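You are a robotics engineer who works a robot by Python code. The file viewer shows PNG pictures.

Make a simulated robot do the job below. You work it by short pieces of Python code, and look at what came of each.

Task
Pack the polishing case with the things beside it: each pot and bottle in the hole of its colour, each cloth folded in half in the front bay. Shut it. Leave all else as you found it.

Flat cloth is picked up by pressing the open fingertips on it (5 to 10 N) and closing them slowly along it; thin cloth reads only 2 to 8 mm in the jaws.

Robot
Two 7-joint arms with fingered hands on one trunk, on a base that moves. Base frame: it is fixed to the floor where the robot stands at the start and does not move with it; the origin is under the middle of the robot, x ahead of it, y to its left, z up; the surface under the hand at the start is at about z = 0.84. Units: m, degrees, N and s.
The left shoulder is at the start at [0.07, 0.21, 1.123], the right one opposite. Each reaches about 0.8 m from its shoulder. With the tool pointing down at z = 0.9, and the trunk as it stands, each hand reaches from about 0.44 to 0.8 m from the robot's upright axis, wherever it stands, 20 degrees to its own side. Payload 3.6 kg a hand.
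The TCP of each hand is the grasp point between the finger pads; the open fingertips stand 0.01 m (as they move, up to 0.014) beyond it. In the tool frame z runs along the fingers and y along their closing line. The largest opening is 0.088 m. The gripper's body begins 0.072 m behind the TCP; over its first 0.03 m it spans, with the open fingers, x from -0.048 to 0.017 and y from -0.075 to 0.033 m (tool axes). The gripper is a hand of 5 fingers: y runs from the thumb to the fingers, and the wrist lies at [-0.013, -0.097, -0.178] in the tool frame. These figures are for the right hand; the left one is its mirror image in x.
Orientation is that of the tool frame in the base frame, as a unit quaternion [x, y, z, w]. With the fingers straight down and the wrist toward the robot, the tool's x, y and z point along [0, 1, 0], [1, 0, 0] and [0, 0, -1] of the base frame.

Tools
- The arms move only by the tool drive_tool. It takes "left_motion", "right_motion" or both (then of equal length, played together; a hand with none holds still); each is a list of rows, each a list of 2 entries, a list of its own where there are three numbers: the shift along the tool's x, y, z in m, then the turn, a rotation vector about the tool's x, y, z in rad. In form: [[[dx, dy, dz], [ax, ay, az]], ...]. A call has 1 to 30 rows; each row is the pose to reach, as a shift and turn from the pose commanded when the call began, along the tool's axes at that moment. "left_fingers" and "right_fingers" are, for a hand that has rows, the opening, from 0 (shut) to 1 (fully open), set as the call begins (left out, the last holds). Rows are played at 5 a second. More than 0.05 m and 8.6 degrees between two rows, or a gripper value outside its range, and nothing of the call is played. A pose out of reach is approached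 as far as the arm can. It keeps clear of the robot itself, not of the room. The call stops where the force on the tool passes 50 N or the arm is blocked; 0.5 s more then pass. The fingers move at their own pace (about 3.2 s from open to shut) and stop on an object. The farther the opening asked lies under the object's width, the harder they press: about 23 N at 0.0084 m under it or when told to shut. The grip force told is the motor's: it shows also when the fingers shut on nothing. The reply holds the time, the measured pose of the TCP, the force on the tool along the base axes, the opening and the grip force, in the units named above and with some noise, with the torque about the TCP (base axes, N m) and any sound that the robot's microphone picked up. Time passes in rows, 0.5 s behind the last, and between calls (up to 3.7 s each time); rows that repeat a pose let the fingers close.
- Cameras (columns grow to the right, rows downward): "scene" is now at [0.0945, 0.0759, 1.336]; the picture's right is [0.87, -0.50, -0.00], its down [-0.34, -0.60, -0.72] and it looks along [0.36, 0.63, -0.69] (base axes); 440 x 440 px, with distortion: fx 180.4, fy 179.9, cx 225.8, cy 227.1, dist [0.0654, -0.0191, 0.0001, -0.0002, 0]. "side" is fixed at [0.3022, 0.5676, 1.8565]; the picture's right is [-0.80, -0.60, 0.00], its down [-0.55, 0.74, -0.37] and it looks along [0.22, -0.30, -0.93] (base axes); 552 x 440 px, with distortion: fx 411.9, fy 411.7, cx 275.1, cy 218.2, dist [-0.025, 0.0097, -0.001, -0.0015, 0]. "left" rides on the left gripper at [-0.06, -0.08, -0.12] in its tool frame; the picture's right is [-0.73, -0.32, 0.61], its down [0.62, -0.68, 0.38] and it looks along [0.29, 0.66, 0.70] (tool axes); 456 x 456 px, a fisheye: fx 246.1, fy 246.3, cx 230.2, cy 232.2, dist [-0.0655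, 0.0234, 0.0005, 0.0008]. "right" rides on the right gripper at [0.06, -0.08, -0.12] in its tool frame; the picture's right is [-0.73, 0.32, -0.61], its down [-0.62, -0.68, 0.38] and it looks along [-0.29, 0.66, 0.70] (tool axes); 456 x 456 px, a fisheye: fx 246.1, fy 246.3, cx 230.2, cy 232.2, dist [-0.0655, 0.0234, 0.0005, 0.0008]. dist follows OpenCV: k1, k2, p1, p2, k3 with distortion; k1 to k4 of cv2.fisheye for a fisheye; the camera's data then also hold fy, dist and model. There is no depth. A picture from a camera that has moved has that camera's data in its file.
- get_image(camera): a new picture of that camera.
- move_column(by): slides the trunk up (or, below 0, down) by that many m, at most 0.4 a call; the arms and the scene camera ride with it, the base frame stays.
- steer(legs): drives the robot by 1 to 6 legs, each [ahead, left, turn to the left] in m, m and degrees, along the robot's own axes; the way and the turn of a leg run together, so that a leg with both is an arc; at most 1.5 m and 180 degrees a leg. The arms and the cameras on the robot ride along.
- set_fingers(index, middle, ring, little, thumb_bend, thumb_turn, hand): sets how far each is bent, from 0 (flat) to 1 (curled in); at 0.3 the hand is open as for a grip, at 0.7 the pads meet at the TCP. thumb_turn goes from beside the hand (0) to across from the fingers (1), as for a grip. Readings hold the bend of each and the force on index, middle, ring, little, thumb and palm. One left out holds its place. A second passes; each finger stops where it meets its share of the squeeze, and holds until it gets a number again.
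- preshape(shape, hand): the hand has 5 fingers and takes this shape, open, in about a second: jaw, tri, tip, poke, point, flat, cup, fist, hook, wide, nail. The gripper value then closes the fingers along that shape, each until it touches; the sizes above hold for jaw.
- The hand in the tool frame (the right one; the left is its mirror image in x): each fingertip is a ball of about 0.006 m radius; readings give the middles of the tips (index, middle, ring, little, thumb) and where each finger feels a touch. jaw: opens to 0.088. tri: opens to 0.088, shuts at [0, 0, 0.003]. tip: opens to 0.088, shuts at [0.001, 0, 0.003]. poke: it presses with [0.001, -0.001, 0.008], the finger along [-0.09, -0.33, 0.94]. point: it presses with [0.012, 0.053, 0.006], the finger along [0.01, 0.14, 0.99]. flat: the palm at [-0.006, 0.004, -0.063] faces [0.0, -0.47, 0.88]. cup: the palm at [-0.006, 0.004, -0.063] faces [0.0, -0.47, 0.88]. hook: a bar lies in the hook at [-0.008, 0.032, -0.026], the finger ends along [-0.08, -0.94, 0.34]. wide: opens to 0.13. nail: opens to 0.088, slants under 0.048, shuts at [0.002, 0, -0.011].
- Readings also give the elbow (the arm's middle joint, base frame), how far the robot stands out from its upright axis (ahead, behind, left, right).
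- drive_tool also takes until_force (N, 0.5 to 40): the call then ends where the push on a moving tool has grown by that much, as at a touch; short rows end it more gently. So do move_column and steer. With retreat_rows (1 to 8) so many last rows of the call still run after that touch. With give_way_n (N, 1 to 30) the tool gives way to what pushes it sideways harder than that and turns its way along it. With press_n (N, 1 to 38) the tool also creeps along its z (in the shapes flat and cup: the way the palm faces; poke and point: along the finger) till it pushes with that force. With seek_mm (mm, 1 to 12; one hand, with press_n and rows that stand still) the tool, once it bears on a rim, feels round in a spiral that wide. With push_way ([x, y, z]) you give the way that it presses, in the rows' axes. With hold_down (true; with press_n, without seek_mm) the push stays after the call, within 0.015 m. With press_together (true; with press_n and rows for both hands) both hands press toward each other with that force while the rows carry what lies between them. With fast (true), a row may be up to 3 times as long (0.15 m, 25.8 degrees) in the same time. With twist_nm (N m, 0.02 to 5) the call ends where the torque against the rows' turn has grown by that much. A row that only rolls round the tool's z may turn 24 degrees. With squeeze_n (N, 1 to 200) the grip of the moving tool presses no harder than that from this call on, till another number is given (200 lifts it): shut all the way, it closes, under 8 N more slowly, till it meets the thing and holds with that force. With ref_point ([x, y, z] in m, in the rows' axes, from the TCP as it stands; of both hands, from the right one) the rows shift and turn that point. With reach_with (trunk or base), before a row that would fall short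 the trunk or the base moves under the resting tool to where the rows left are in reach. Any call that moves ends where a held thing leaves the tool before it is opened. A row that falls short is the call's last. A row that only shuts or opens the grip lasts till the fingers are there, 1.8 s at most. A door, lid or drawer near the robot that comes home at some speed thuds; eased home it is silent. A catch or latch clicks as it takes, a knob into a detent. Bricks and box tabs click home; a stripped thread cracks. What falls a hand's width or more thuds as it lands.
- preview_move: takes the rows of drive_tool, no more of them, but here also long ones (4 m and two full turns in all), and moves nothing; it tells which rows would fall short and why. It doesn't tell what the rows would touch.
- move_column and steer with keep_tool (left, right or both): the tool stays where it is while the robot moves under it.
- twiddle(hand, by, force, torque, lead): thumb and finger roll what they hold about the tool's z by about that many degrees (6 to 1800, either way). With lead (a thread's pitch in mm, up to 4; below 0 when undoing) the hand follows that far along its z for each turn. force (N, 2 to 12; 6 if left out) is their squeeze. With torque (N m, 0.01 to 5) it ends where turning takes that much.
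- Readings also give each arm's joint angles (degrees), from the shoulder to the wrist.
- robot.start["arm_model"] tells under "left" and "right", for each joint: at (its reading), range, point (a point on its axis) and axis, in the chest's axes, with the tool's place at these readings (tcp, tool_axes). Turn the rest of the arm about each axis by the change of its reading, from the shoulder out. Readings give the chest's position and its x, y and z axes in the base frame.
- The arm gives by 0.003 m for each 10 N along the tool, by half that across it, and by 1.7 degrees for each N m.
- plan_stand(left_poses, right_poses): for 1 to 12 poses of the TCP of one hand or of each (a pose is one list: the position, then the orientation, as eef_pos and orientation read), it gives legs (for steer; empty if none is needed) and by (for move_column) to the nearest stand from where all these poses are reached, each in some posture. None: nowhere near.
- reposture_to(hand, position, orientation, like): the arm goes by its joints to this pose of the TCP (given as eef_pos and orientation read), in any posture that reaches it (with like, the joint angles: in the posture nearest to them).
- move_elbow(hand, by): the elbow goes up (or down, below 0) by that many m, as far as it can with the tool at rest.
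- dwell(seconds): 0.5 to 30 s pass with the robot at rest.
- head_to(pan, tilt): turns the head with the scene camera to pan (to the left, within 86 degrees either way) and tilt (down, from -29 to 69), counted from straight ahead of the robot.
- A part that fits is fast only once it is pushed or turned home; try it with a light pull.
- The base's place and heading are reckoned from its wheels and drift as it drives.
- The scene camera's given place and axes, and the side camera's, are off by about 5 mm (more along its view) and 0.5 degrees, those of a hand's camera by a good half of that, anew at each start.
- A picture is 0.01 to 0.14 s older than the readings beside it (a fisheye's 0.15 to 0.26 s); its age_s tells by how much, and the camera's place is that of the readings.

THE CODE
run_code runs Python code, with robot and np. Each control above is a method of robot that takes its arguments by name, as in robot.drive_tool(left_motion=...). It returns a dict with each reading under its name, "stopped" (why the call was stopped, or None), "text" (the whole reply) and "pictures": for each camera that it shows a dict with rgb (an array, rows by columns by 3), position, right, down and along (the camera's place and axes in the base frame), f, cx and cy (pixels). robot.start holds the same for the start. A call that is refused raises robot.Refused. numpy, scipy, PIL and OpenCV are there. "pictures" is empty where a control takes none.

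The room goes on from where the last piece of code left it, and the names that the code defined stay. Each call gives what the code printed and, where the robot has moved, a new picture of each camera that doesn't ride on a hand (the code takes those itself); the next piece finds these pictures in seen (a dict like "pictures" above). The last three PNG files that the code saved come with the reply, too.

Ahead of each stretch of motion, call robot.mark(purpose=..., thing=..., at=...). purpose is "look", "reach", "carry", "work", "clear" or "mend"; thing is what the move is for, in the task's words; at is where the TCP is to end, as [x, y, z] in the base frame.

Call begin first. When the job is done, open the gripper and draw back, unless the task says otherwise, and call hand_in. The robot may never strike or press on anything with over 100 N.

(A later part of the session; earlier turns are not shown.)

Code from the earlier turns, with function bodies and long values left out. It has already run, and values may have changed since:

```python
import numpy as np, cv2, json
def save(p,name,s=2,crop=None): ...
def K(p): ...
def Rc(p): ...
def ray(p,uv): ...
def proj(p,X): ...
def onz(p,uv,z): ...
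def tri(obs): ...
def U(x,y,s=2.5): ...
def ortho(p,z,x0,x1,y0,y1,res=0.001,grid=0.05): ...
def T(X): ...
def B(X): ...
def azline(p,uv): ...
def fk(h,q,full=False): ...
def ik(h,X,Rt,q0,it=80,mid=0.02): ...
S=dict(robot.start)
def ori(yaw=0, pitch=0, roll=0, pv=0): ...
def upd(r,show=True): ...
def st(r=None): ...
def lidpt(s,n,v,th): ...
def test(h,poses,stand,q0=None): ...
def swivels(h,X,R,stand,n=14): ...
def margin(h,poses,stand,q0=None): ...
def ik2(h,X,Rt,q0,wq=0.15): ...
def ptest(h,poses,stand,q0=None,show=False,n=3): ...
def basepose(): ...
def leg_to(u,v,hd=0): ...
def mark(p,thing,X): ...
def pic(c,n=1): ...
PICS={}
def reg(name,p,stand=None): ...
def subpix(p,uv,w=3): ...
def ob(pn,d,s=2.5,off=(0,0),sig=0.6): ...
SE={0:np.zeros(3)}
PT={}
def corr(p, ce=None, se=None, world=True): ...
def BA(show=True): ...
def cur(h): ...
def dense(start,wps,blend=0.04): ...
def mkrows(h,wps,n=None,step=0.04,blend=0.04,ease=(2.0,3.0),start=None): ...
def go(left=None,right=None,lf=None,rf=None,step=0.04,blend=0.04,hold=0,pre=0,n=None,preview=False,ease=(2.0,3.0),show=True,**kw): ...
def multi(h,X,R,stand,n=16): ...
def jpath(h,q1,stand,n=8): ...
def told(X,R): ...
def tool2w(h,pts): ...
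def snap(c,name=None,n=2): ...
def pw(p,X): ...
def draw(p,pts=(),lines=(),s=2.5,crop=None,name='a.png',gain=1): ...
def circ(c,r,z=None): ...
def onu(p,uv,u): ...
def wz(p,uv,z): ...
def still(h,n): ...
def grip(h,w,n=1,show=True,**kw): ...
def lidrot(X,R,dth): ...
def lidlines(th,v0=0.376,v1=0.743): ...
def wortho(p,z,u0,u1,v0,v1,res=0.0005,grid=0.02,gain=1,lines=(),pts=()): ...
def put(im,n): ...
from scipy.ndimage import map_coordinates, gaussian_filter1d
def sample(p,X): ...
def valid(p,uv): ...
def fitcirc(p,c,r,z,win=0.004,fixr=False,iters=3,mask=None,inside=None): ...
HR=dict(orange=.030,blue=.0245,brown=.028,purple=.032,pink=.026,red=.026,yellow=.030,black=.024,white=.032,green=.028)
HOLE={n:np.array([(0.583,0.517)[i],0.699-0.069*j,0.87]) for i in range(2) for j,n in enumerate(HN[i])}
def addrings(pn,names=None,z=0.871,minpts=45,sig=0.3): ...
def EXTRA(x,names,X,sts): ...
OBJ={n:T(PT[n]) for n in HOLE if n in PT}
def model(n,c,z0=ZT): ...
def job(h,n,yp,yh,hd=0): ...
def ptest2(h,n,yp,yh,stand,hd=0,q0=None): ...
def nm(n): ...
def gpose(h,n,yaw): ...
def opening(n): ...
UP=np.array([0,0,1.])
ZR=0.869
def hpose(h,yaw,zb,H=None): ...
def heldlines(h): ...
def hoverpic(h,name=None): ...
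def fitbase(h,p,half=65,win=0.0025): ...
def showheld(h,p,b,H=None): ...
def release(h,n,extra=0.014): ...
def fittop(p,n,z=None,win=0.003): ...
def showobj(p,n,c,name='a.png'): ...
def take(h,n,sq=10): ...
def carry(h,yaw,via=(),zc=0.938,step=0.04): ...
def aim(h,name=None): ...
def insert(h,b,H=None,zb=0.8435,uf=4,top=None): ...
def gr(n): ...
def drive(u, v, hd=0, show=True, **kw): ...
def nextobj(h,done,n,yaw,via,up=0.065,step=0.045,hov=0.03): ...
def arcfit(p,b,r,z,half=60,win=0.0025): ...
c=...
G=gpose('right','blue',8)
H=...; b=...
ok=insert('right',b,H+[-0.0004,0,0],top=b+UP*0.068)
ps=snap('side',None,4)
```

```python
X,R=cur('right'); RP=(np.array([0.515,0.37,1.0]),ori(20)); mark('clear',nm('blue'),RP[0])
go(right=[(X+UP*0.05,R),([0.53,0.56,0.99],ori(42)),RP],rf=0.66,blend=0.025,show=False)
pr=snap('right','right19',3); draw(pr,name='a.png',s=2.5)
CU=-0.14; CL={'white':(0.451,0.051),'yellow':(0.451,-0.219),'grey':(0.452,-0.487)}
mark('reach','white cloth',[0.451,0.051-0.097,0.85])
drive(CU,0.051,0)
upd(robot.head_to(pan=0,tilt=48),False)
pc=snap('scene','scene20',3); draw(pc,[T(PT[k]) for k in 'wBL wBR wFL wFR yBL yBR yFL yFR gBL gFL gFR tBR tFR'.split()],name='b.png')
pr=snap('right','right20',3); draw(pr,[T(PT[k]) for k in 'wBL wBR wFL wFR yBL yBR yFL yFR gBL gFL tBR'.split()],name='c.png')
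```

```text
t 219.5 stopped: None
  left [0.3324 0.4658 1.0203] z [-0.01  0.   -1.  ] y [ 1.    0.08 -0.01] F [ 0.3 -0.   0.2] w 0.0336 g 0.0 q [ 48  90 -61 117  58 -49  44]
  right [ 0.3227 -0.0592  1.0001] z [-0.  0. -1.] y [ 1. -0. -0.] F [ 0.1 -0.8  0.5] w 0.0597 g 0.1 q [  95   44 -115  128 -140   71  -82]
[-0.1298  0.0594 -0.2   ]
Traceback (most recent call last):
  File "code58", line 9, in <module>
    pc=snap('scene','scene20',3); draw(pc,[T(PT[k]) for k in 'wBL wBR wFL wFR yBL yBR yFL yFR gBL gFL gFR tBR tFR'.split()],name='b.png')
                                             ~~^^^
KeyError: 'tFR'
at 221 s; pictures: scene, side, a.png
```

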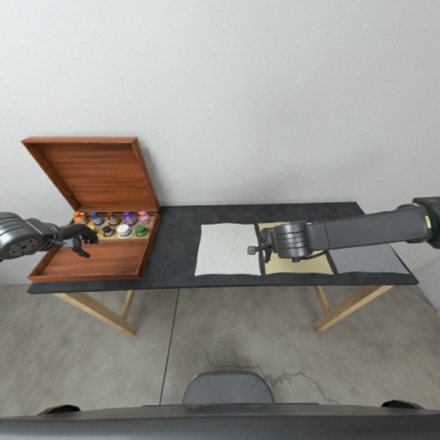

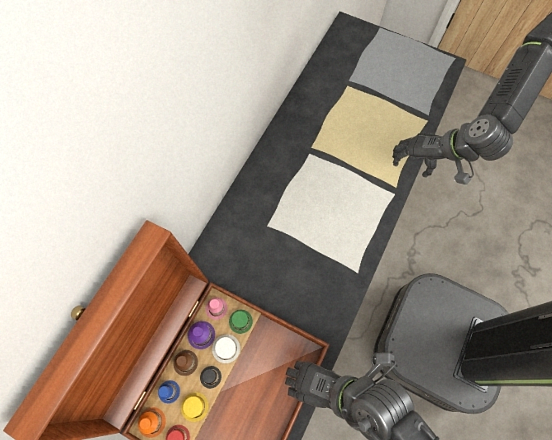

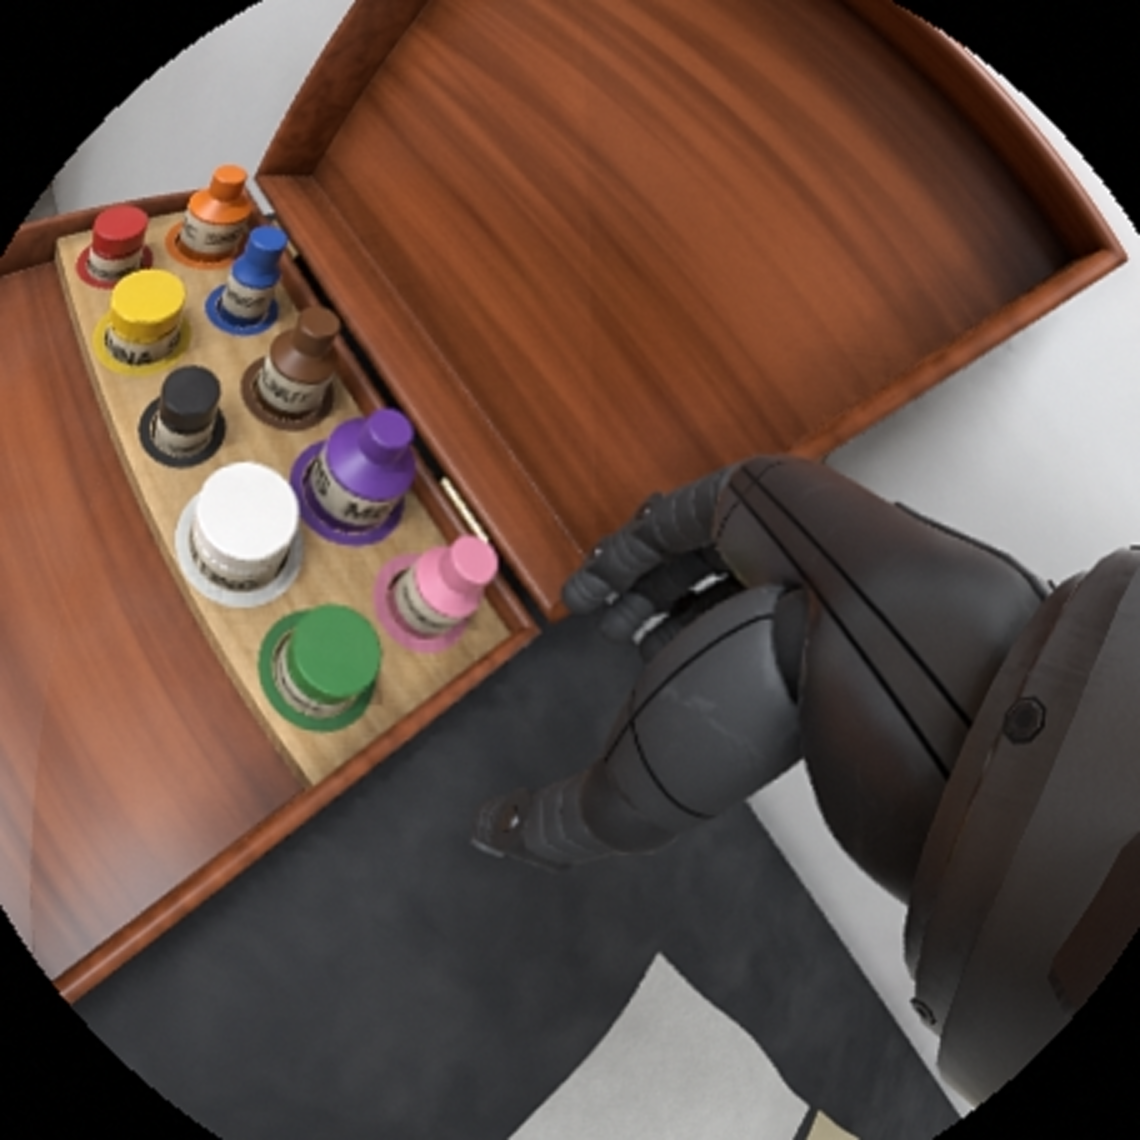

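```python
pr=snap('right','right20',3); pl=snap('left','left20',3)
KP='wBL wBR wFL wFR yBL yBR yFL yFR gBL gFL tBR tFL tBL'.split()
draw(pr,[T(PT[k]) for k in KP],name='a.png'); draw(pl,[T(PT[k]) for k in KP],[circ(HOLE[n],HR[n],ZR) for n in HOLE],name='b.png')
draw(pc,[T(PT[k]) for k in KP],name='c.png',s=4,crop=(10,180,430,310))
```

```text
at 221 s; pictures: a.png, b.png, c.png
```

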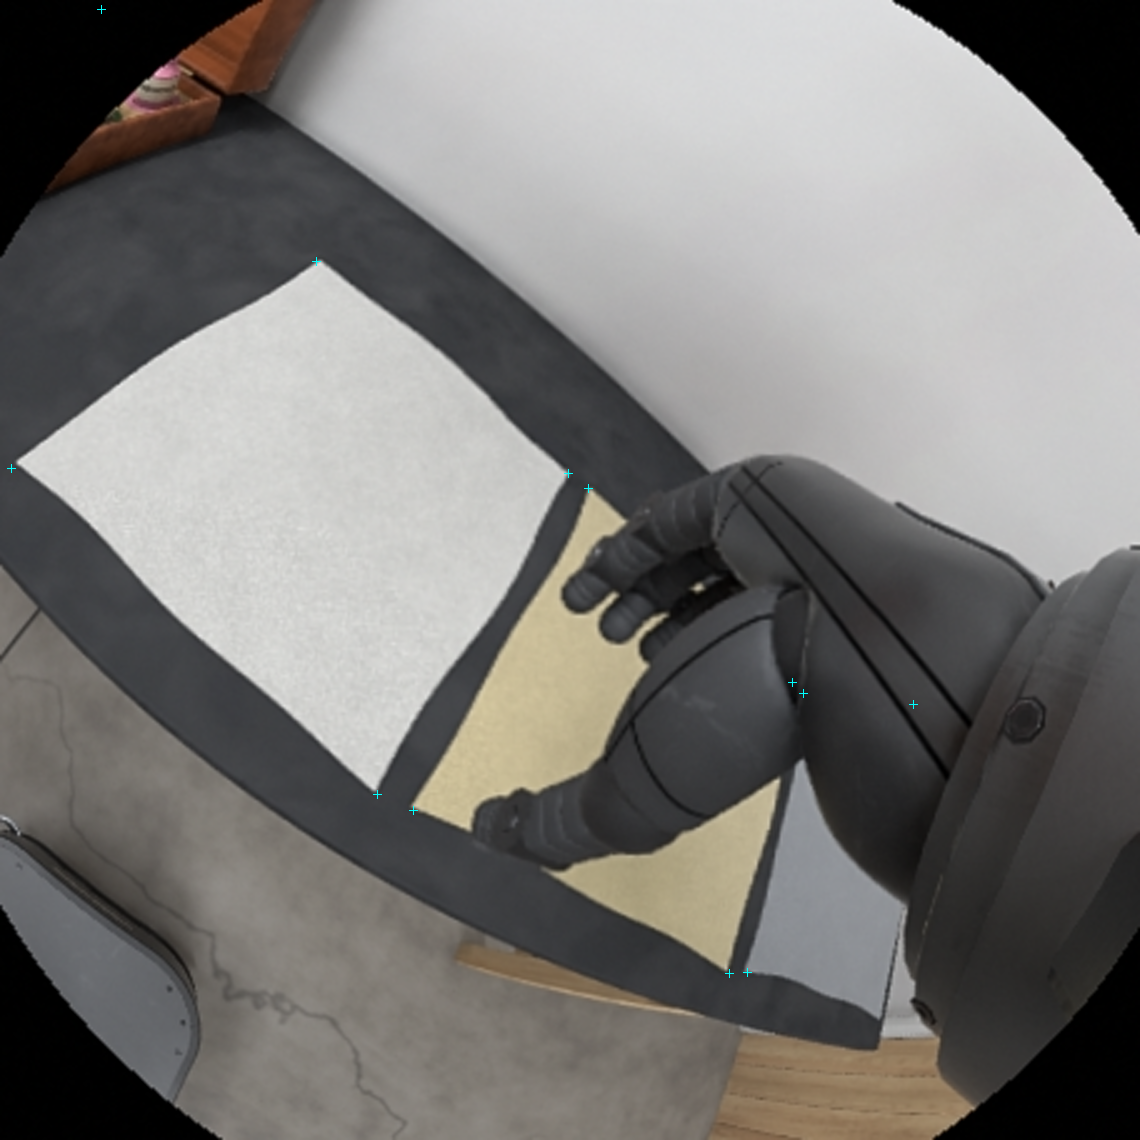

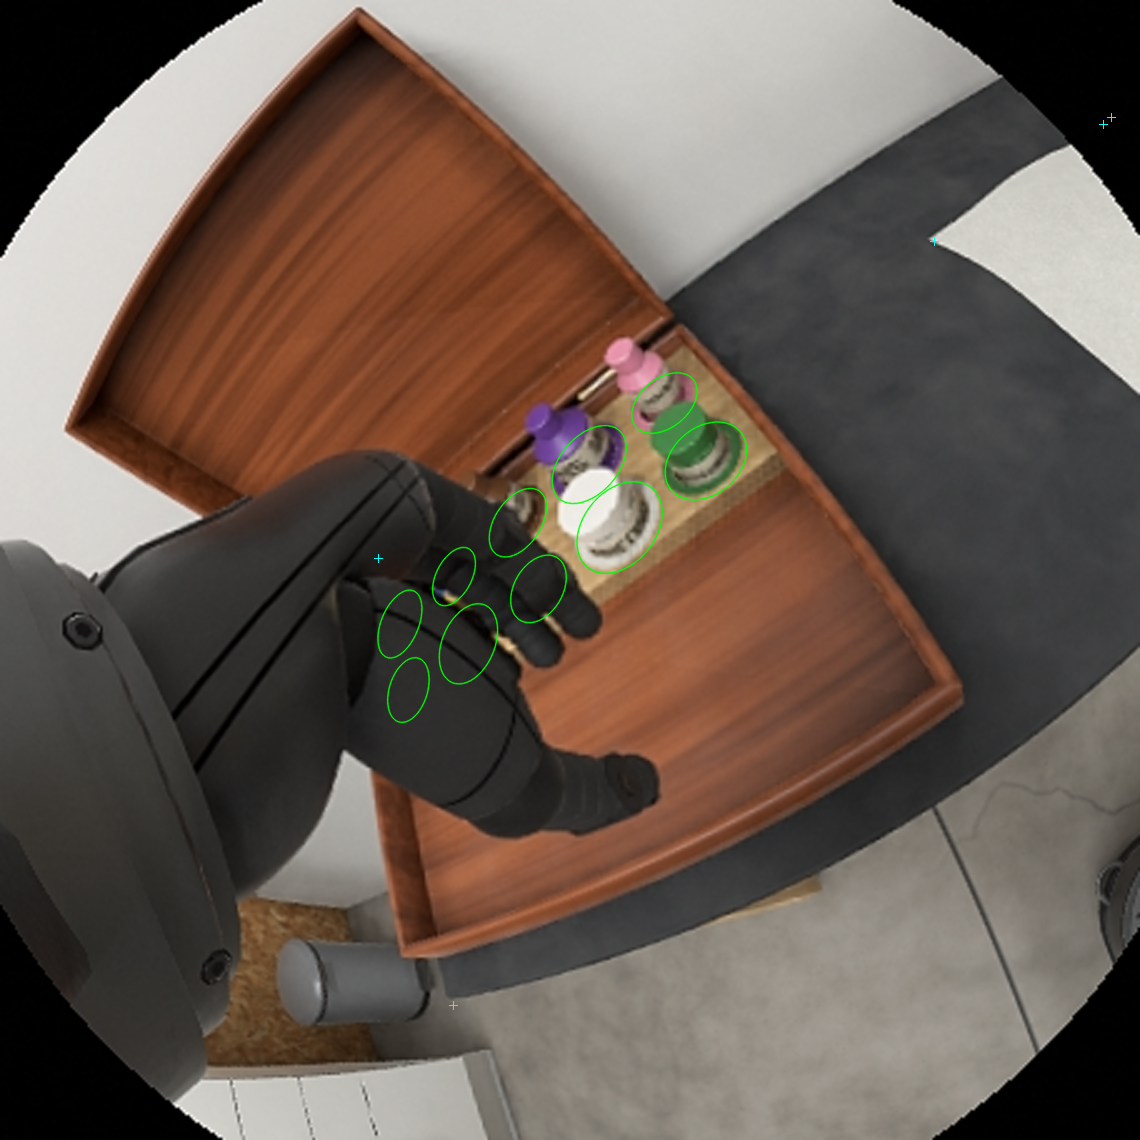

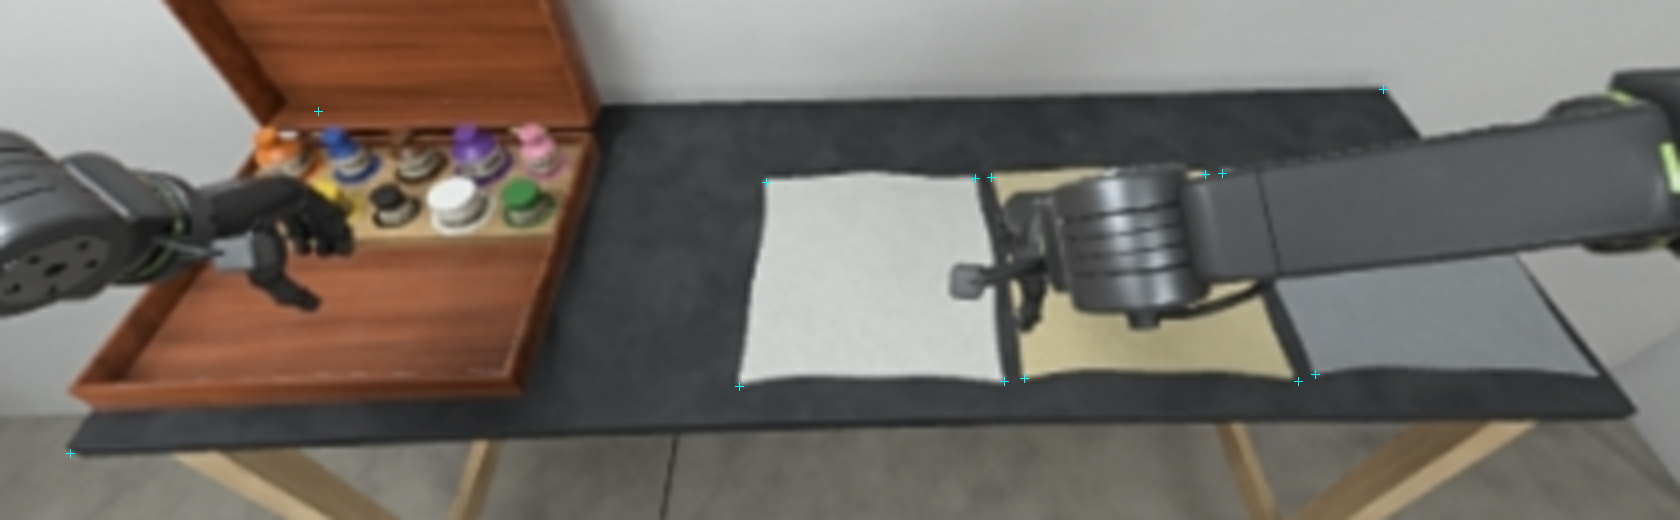

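```python
ob('right20',dict(wBL=(319,260),wBR=(569,474),wFL=(16,462),wFR=(376,793),yBL=(589,488),yFL=(412,807),yFR=(729,972),gFL=(747,971),gFR=(880,1020)))
ob('left20',dict(wBL=(930,238),tFL=(447,997)))
ob('right19',dict(wBL=(659,953)))
BA(False); print(SE)
put(wortho(pr,0.845,0.29,0.62,-0.12,0.22,res=0.0004,grid=0.02),'a.png')
def cedge(p,P0_,d,z=0.845,w=0.02):
    s=np.linspace(-w,w,81); X=np.array([P0_[0],P0_[1],z])+s[:,None]*np.array([d[0],d[1],0]); col,uv=sample(p,X); g=gaussian_filter1d(col.sum(1),2,order=1,mode='nearest')
    j=g.argmin(); return X[j,:2].round(4)
for v in (0.148,0.051,-0.046): print(v,cedge(pr,(0.582,v),(1,0)),cedge(pr,(0.32,v),(-1,0)))
print(cedge(pr,(0.45,0.175),(0,1),w=0.012),cedge(pr,(0.45,-0.076),(0,-1),w=0.012))
HS=0.097
LW=[([0.42,0.27,0.97],ori(0)),([0.451,0.051+HS,0.92],ori(0)),([0.451,0.051+HS,0.865],ori(0))]; RW=[([0.451,0.051-HS,0.92],ori(0)),([0.451,0.051-HS,0.865],ori(0))]
go(left=LW,right=RW,preview=True)
```

```text
{0: array([0., 0., 0.]), 1: array([-0.0025,  0.0018,  0.0003]), 2: array([-0.0031, -0.0022, -0.0054]), 3: array([-0.0062, -0.001 ,  0.0012])}
0.148 [0.5795 0.148 ] [0.3245 0.148 ]
0.051 [0.586 0.051] [0.3235 0.051 ]
-0.046 [ 0.577 -0.046] [ 0.3195 -0.046 ]
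[0.45   0.1732] [ 0.45   -0.0784]
13 rows: every row is in reach
left fingertips at the last pose, as now bent (base frame): [[0.452, 0.216, 0.861], [0.45, 0.23, 0.861], [0.449, 0.244, 0.864], [0.448, 0.257, 0.876], [0.403, 0.213, 0.862]]
right fingertips at the last pose, as now bent (base frame): [[0.492, 0.037, 0.861], [0.495, 0.022, 0.862], [0.497, 0.009, 0.865], [0.499, -0.002, 0.875], [0.423, 0.021, 0.862]]
at 221 s; pictures: scene, side, a.png
```

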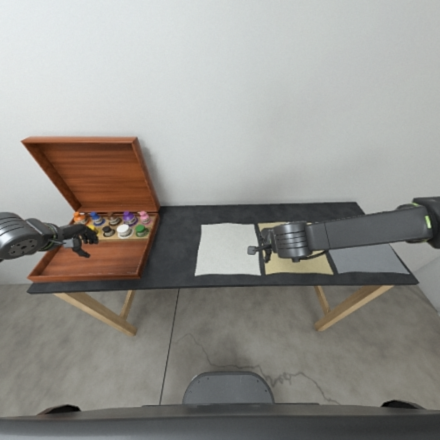

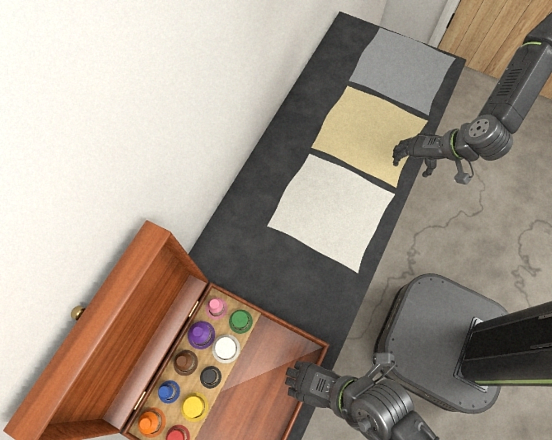

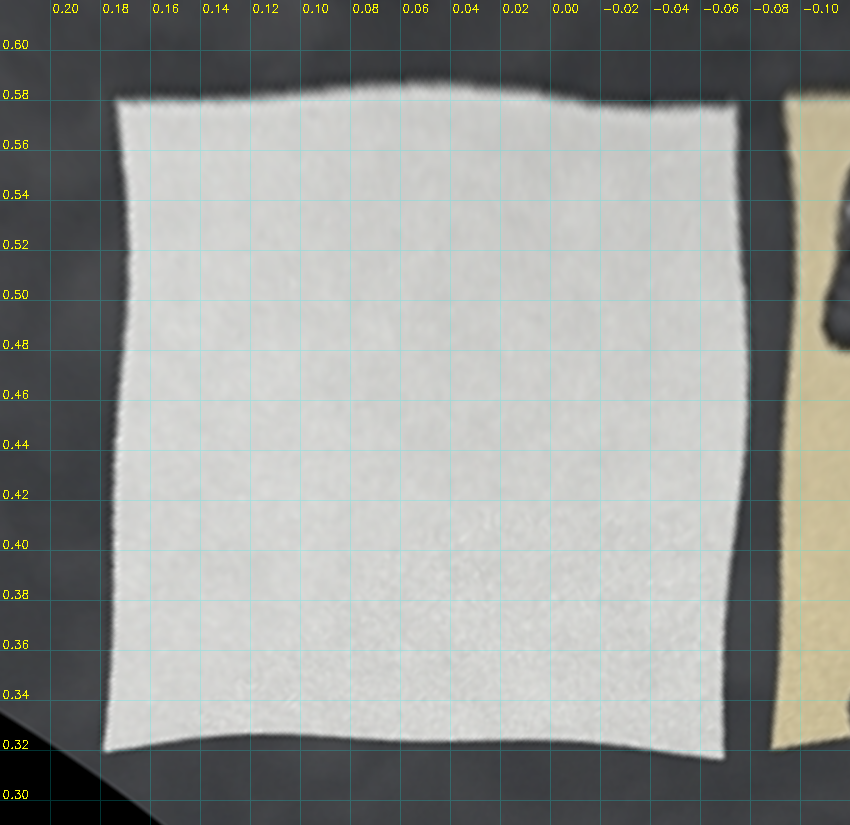

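```python
def both(n): return dict(**still('left',n),**still('right',n))
PL,PR=np.array([0.452,0.145,0.860]),np.array([0.449,-0.047,0.860])
mark('reach','white cloth',PR-UP*0.006)
go(left=[([0.42,0.27,0.97],ori(0)),(PL+UP*0.06,ori(0)),(PL,ori(0))],right=[(PR+UP*0.06,ori(0)),(PR,ori(0))],lf=0.66,rf=0.66,ease=(2,4))
mark('work','white cloth',PR-UP*0.006)
upd(robot.drive_tool(**both(5),press_n=6))
for h in('left','right'): print(S[h+'_finger forces'],S[h+'_fingertips'])
pr=snap('right'); pl=snap('left'); put(np.hstack([draw(pl,s=1.8,name=None),draw(pr,s=1.8,name=None)]),'a.png')
```

```text
t 224.5 stopped: None
  left [0.4519 0.1443 0.8601] z [-0.  0. -1.] y [ 1.  0. -0.] F [0.2 0.2 0.3] w 0.0606 g 0.2 q [ 49  25 -71  81  22 -63  62]
  right [ 0.4496 -0.0475  0.8598] z [ 0.  0. -1.] y [1. 0. 0.] F [ 0.9 -1.1  0.2] w 0.0597 g 0.0 q [  78   26 -116   82 -144   48  -90]
  >> left joints allow a turn about the tool's z of: [100.0, -30.0] | right joints allow a turn about the tool's z of: [90.0, -40.0]
t 226.0 stopped: None
  left [0.4514 0.1442 0.8502] z [ 0.  0. -1.] y [1. 0. 0.] F [-0.   0.6  3. ] w 0.0606 g 0.1 q [ 48  24 -71  79  21 -62  62]
  right [ 0.4491 -0.0465  0.8504] z [ 0.  0. -1.] y [1. 0. 0.] F [ 0.7 -1.3  1.9] w 0.0597 g 0.0 q [  76   25 -116   81 -145   47  -90]
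  >> left joints allow a turn about the tool's z of: [90.0, -30.0] | right joints allow a turn about the tool's z of: [90.0, -40.0]
[0.0, 0.0, 0.0, 0.0, 0.1, 0.0] [[-0.0048, 0.035, 0.0038], [0.0094, 0.0353, 0.0029], [0.0229, 0.0357, 0.0007], [0.0363, 0.0335, -0.012], [0.0007, -0.0357, 0.004]]
[0.1, 0.1, 0.1, 0.0, 0.0, 0.0] [[0.0049, 0.0345, 0.0042], [-0.0101, 0.035, 0.002], [-0.0231, 0.0353, -0.0002], [-0.035, 0.0353, -0.0098], [-0.0013, -0.0353, 0.0031]]
at 226 s; pictures: scene, side, a.png
```

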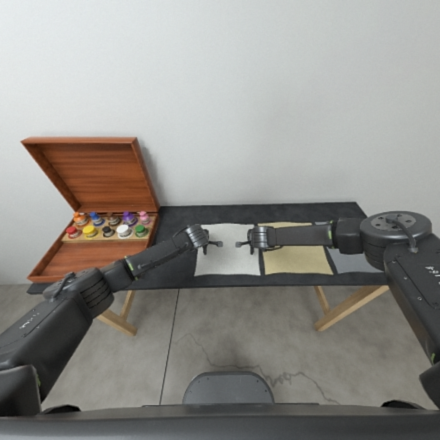

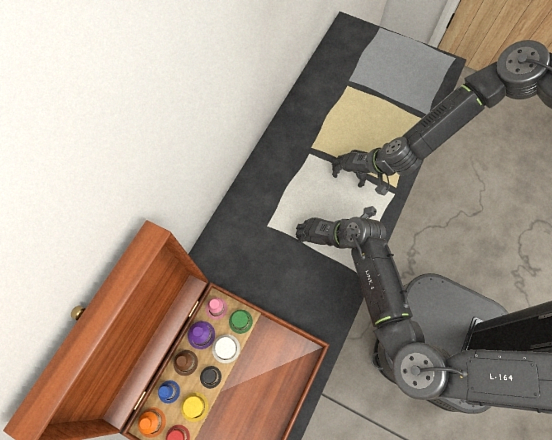

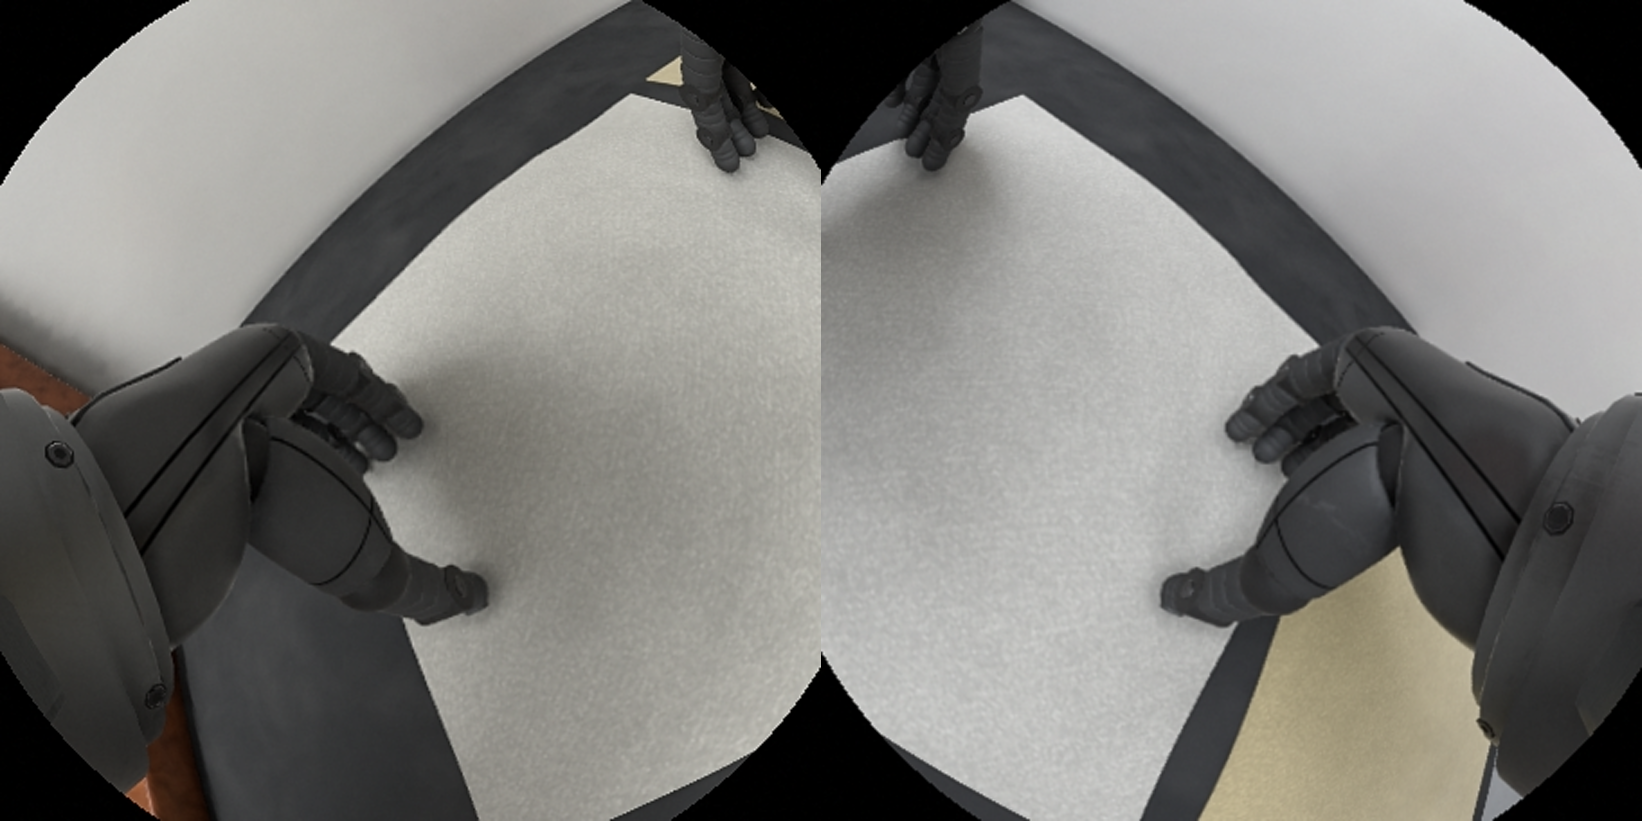

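```python
def fz(): return [round(float(T(S[h+'_wrist_force'])[2]),1) for h in('left','right')],[round(float(cur(h)[0][2]),4) for h in('left','right')]
upd(robot.drive_tool(**both(4),press_n=7),False); print(fz(),S['left_finger forces'],S['right_finger forces'])
if min(fz()[0])>4.5:
    upd(robot.drive_tool(**both(11),press_n=7,left_fingers=0,right_fingers=0,squeeze_n=25))
    for h in('left','right'): print(S[h+'_finger forces'],S[h+'_fingertips'])
def hands(name='a.png',s=1.8):
    pr=snap('right'); pl=snap('left'); put(np.hstack([draw(pl,s=s,name=None),draw(pr,s=s,name=None)]),name); return pl,pr
pl,pr=hands()
```

```text
([8.3, 8.2], [0.8499, 0.8503]) [0.1, 0.0, 0.0, 0.0, 0.0, 0.0] [0.1, 0.0, 0.1, 0.0, 0.0, 0.1]
t 232.5 stopped: None
  left [0.4514 0.1425 0.8502] z [ 0.  0. -1.] y [1. 0. 0.] F [-0.8 -1.9  6. ] w 0.0021 g 23.0 q [ 48  24 -71  79  21 -62  62]
  right [ 0.4496 -0.0458  0.8519] z [ 0.    0.01 -1.  ] y [1. 0. 0.] F [ 0.8 -0.6  7.7] w 0.0087 g 23.0 q [  76   25 -116   81 -145   47  -90]
  >> left joints allow a turn about the tool's z of: [90.0, -30.0] | right joints allow a turn about the tool's z of: [90.0, -40.0]
[0.0, 0.0, 0.0, 0.0, 0.0, 0.0] [[-0.0117, 0.0057, 0.0025], [0.0088, 0.0069, 0.0034], [0.0225, 0.0006, 0.0003], [0.0357, 0.0011, -0.0102], [-0.0022, 0.0045, -0.0034]]
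[0.0, 0.0, 0.0, 0.1, 0.0, 0.0] [[0.01, 0.0106, 0.0024], [-0.0096, 0.0073, 0.0016], [-0.0234, 0.0071, 0.0015], [-0.0362, 0.0339, -0.0108], [0.0043, 0.0053, -0.0025]]
at 232 s; pictures: scene, side, a.png
```

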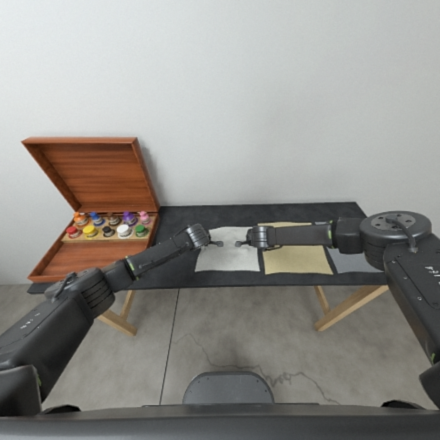

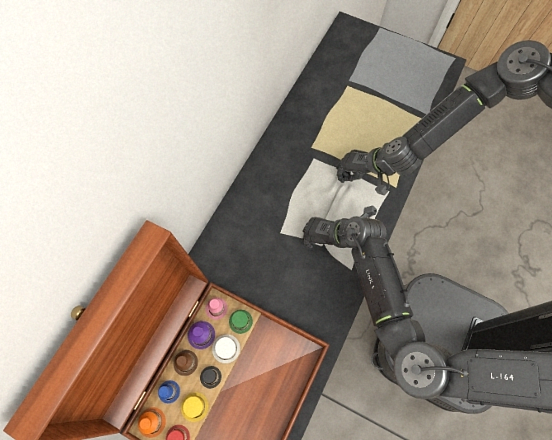

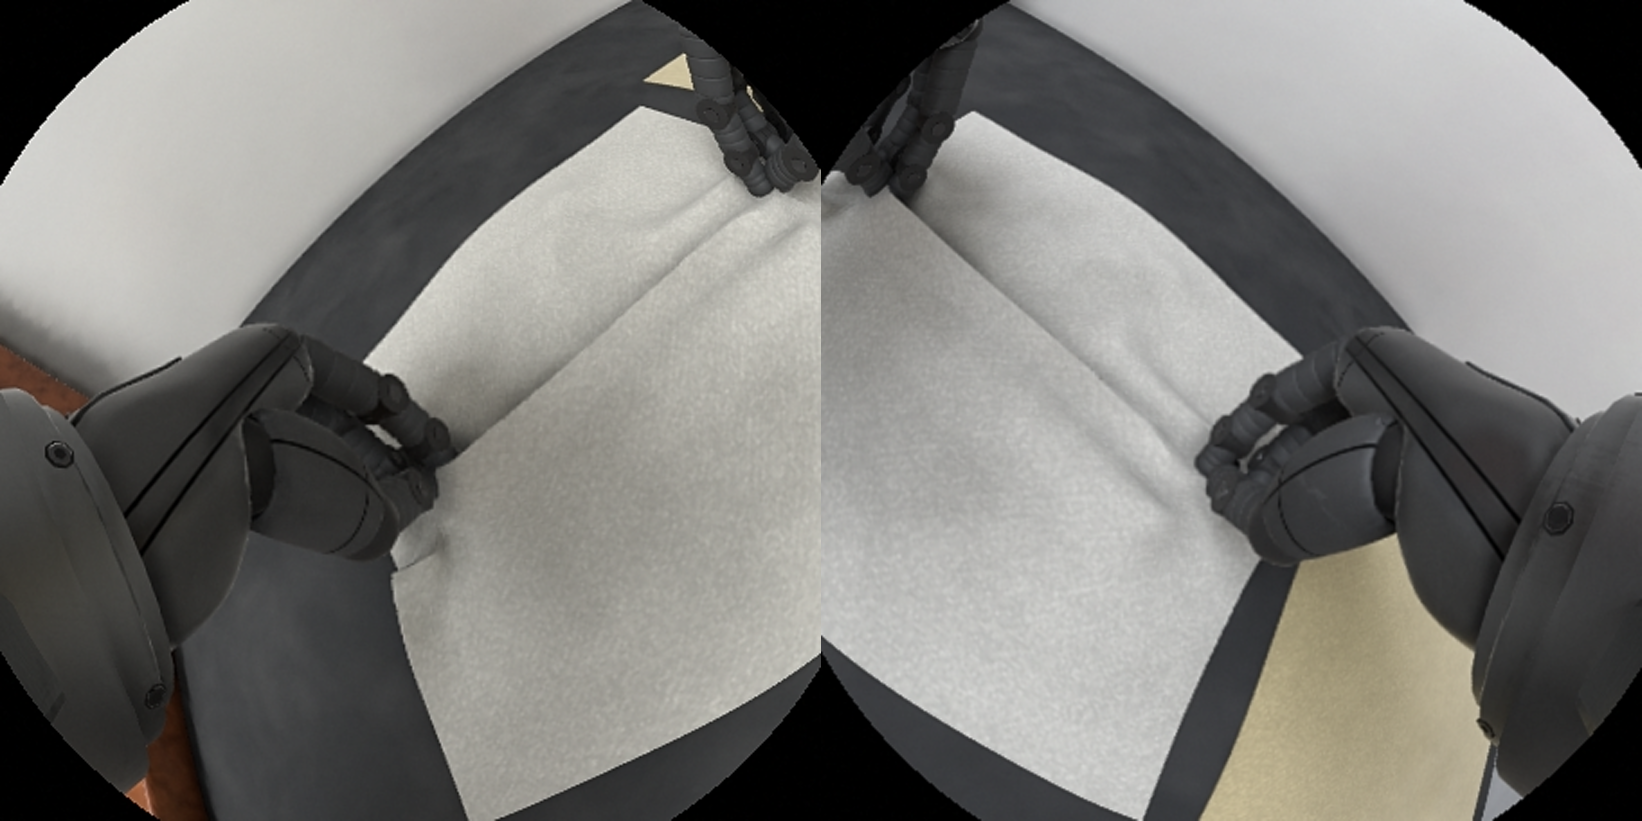

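```python
ps=snap('side',None,3); put(wortho(ps,0.845,0.29,0.62,-0.12,0.22,res=0.0005,grid=0.02),'b.png')
XL,RL=cur('left'); XR,RR=cur('right')
mark('work','white cloth',XR+UP*0.15)
go(left=[(XL+UP*0.06,RL)],right=[(XR+UP*0.06,RR)],step=0.01,ease=(3,1))
for h in('left','right'): print(S[h+'_finger forces'],S[h+'_fingertips'])
pl,pr=hands()
```

```text
t 234.5 stopped: stopped in row 8 (right hand): the held thing left the tool; the commanded pose is now the measured one
  left [0.4515 0.144  0.8993] z [-0.  0. -1.] y [ 1.  0. -0.] F [ 0.4  0.2 -0.3] w 0.0018 g 23.2 q [ 51  26 -69  86  24 -69  61]
  right [ 0.4497 -0.0464  0.9003] z [ 0.  0. -1.] y [1. 0. 0.] F [ 0.6  0.  -0.4] w 0.0 g 3.4 q [  82   28 -115   88 -140   52  -92]
  >> left joints allow a turn about the tool's z of: [110.0, -20.0] | right joints allow a turn about the tool's z of: [90.0, -40.0] | stopped in row 8 (right hand): the held thing left the tool; the commanded pose is now the measured one
[0.0, 0.0, 0.0, 0.0, 0.0, 0.0] [[-0.0117, 0.0046, 0.0025], [0.0079, 0.0065, 0.0042], [0.0225, 0.0006, 0.0003], [0.0357, 0.0011, -0.0102], [-0.0022, 0.0045, -0.0034]]
[0.0, 0.0, 0.0, 0.1, 0.0, 0.0] [[0.0066, 0.0056, 0.0049], [-0.0098, 0.0048, 0.004], [-0.0231, 0.0016, -0.0006], [-0.0356, 0.0303, -0.0103], [-0.001, 0.0023, 0.0014]]
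at 235 s; pictures: scene, side, b.png, a.png
```

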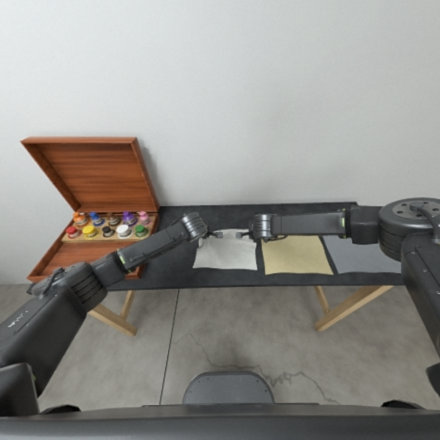

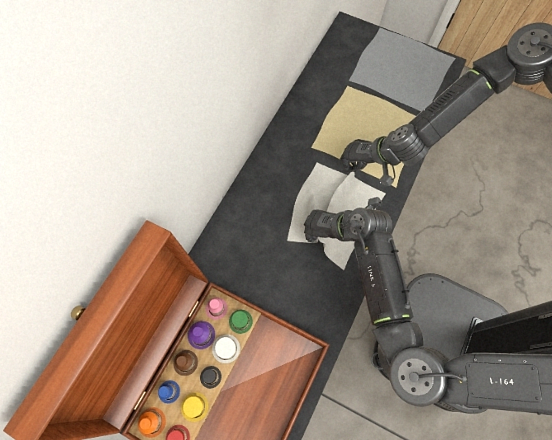

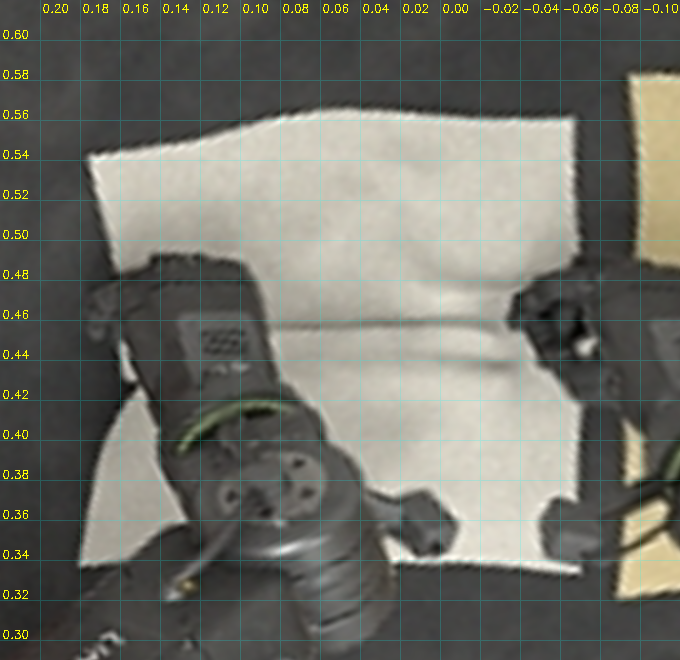

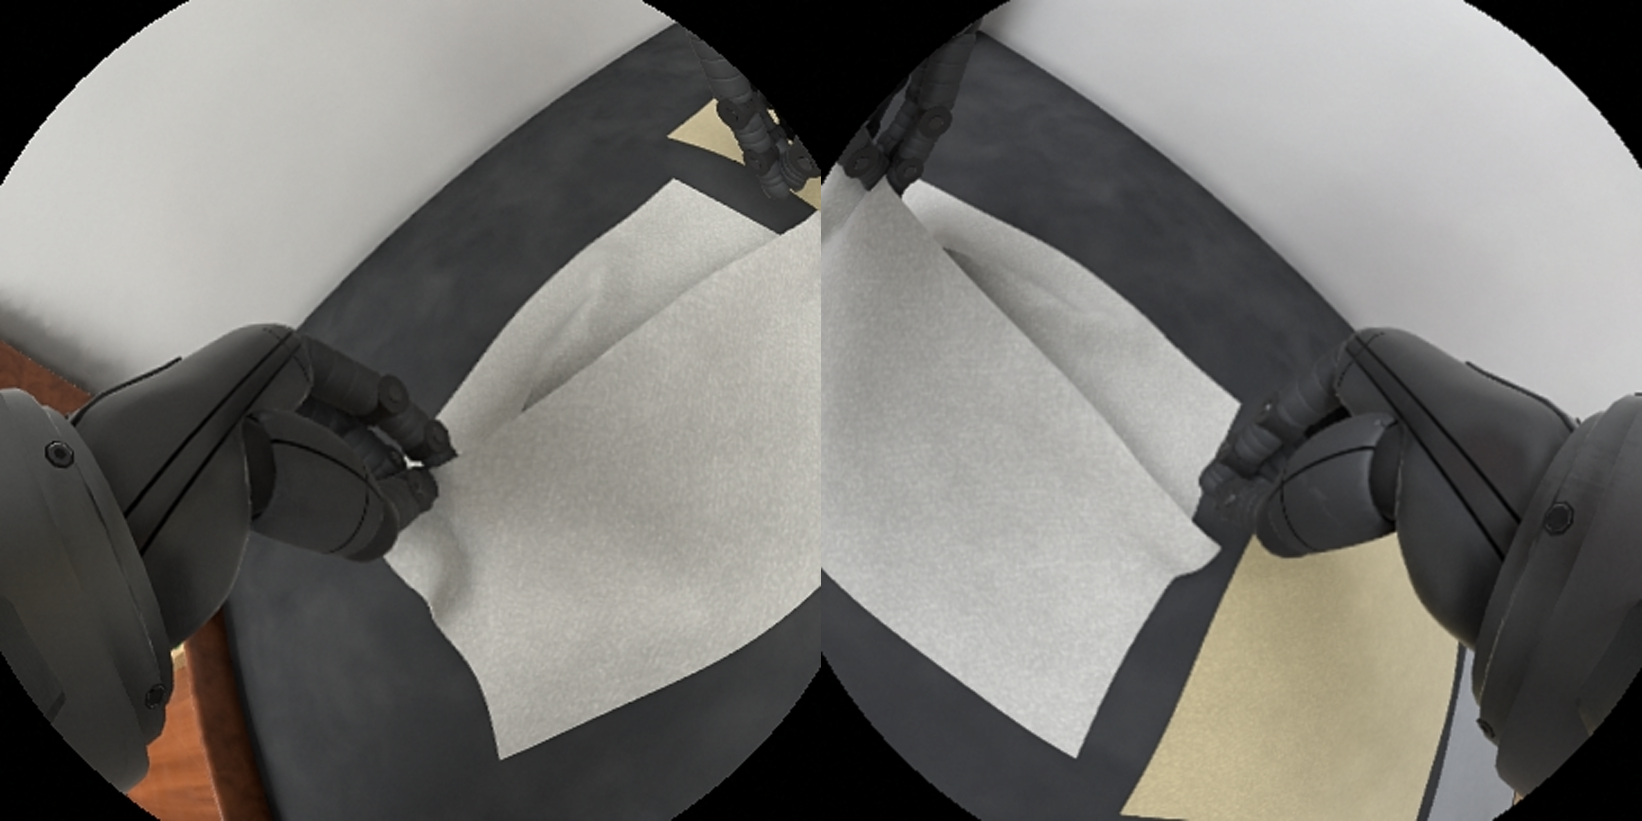

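```python
ps=snap('side',None,4); pr=snap('right',None,3); pc=snap('scene',None,4); pl=snap('left',None,3)
draw(ps,s=9,crop=(275,145,400,280),name='a.png'); draw(pr,s=4,crop=(0,60,290,440),name='b.png'); draw(pc,s=12,crop=(185,210,275,280),name='c.png')
```

```text
at 235 s; pictures: a.png, b.png, c.png
```

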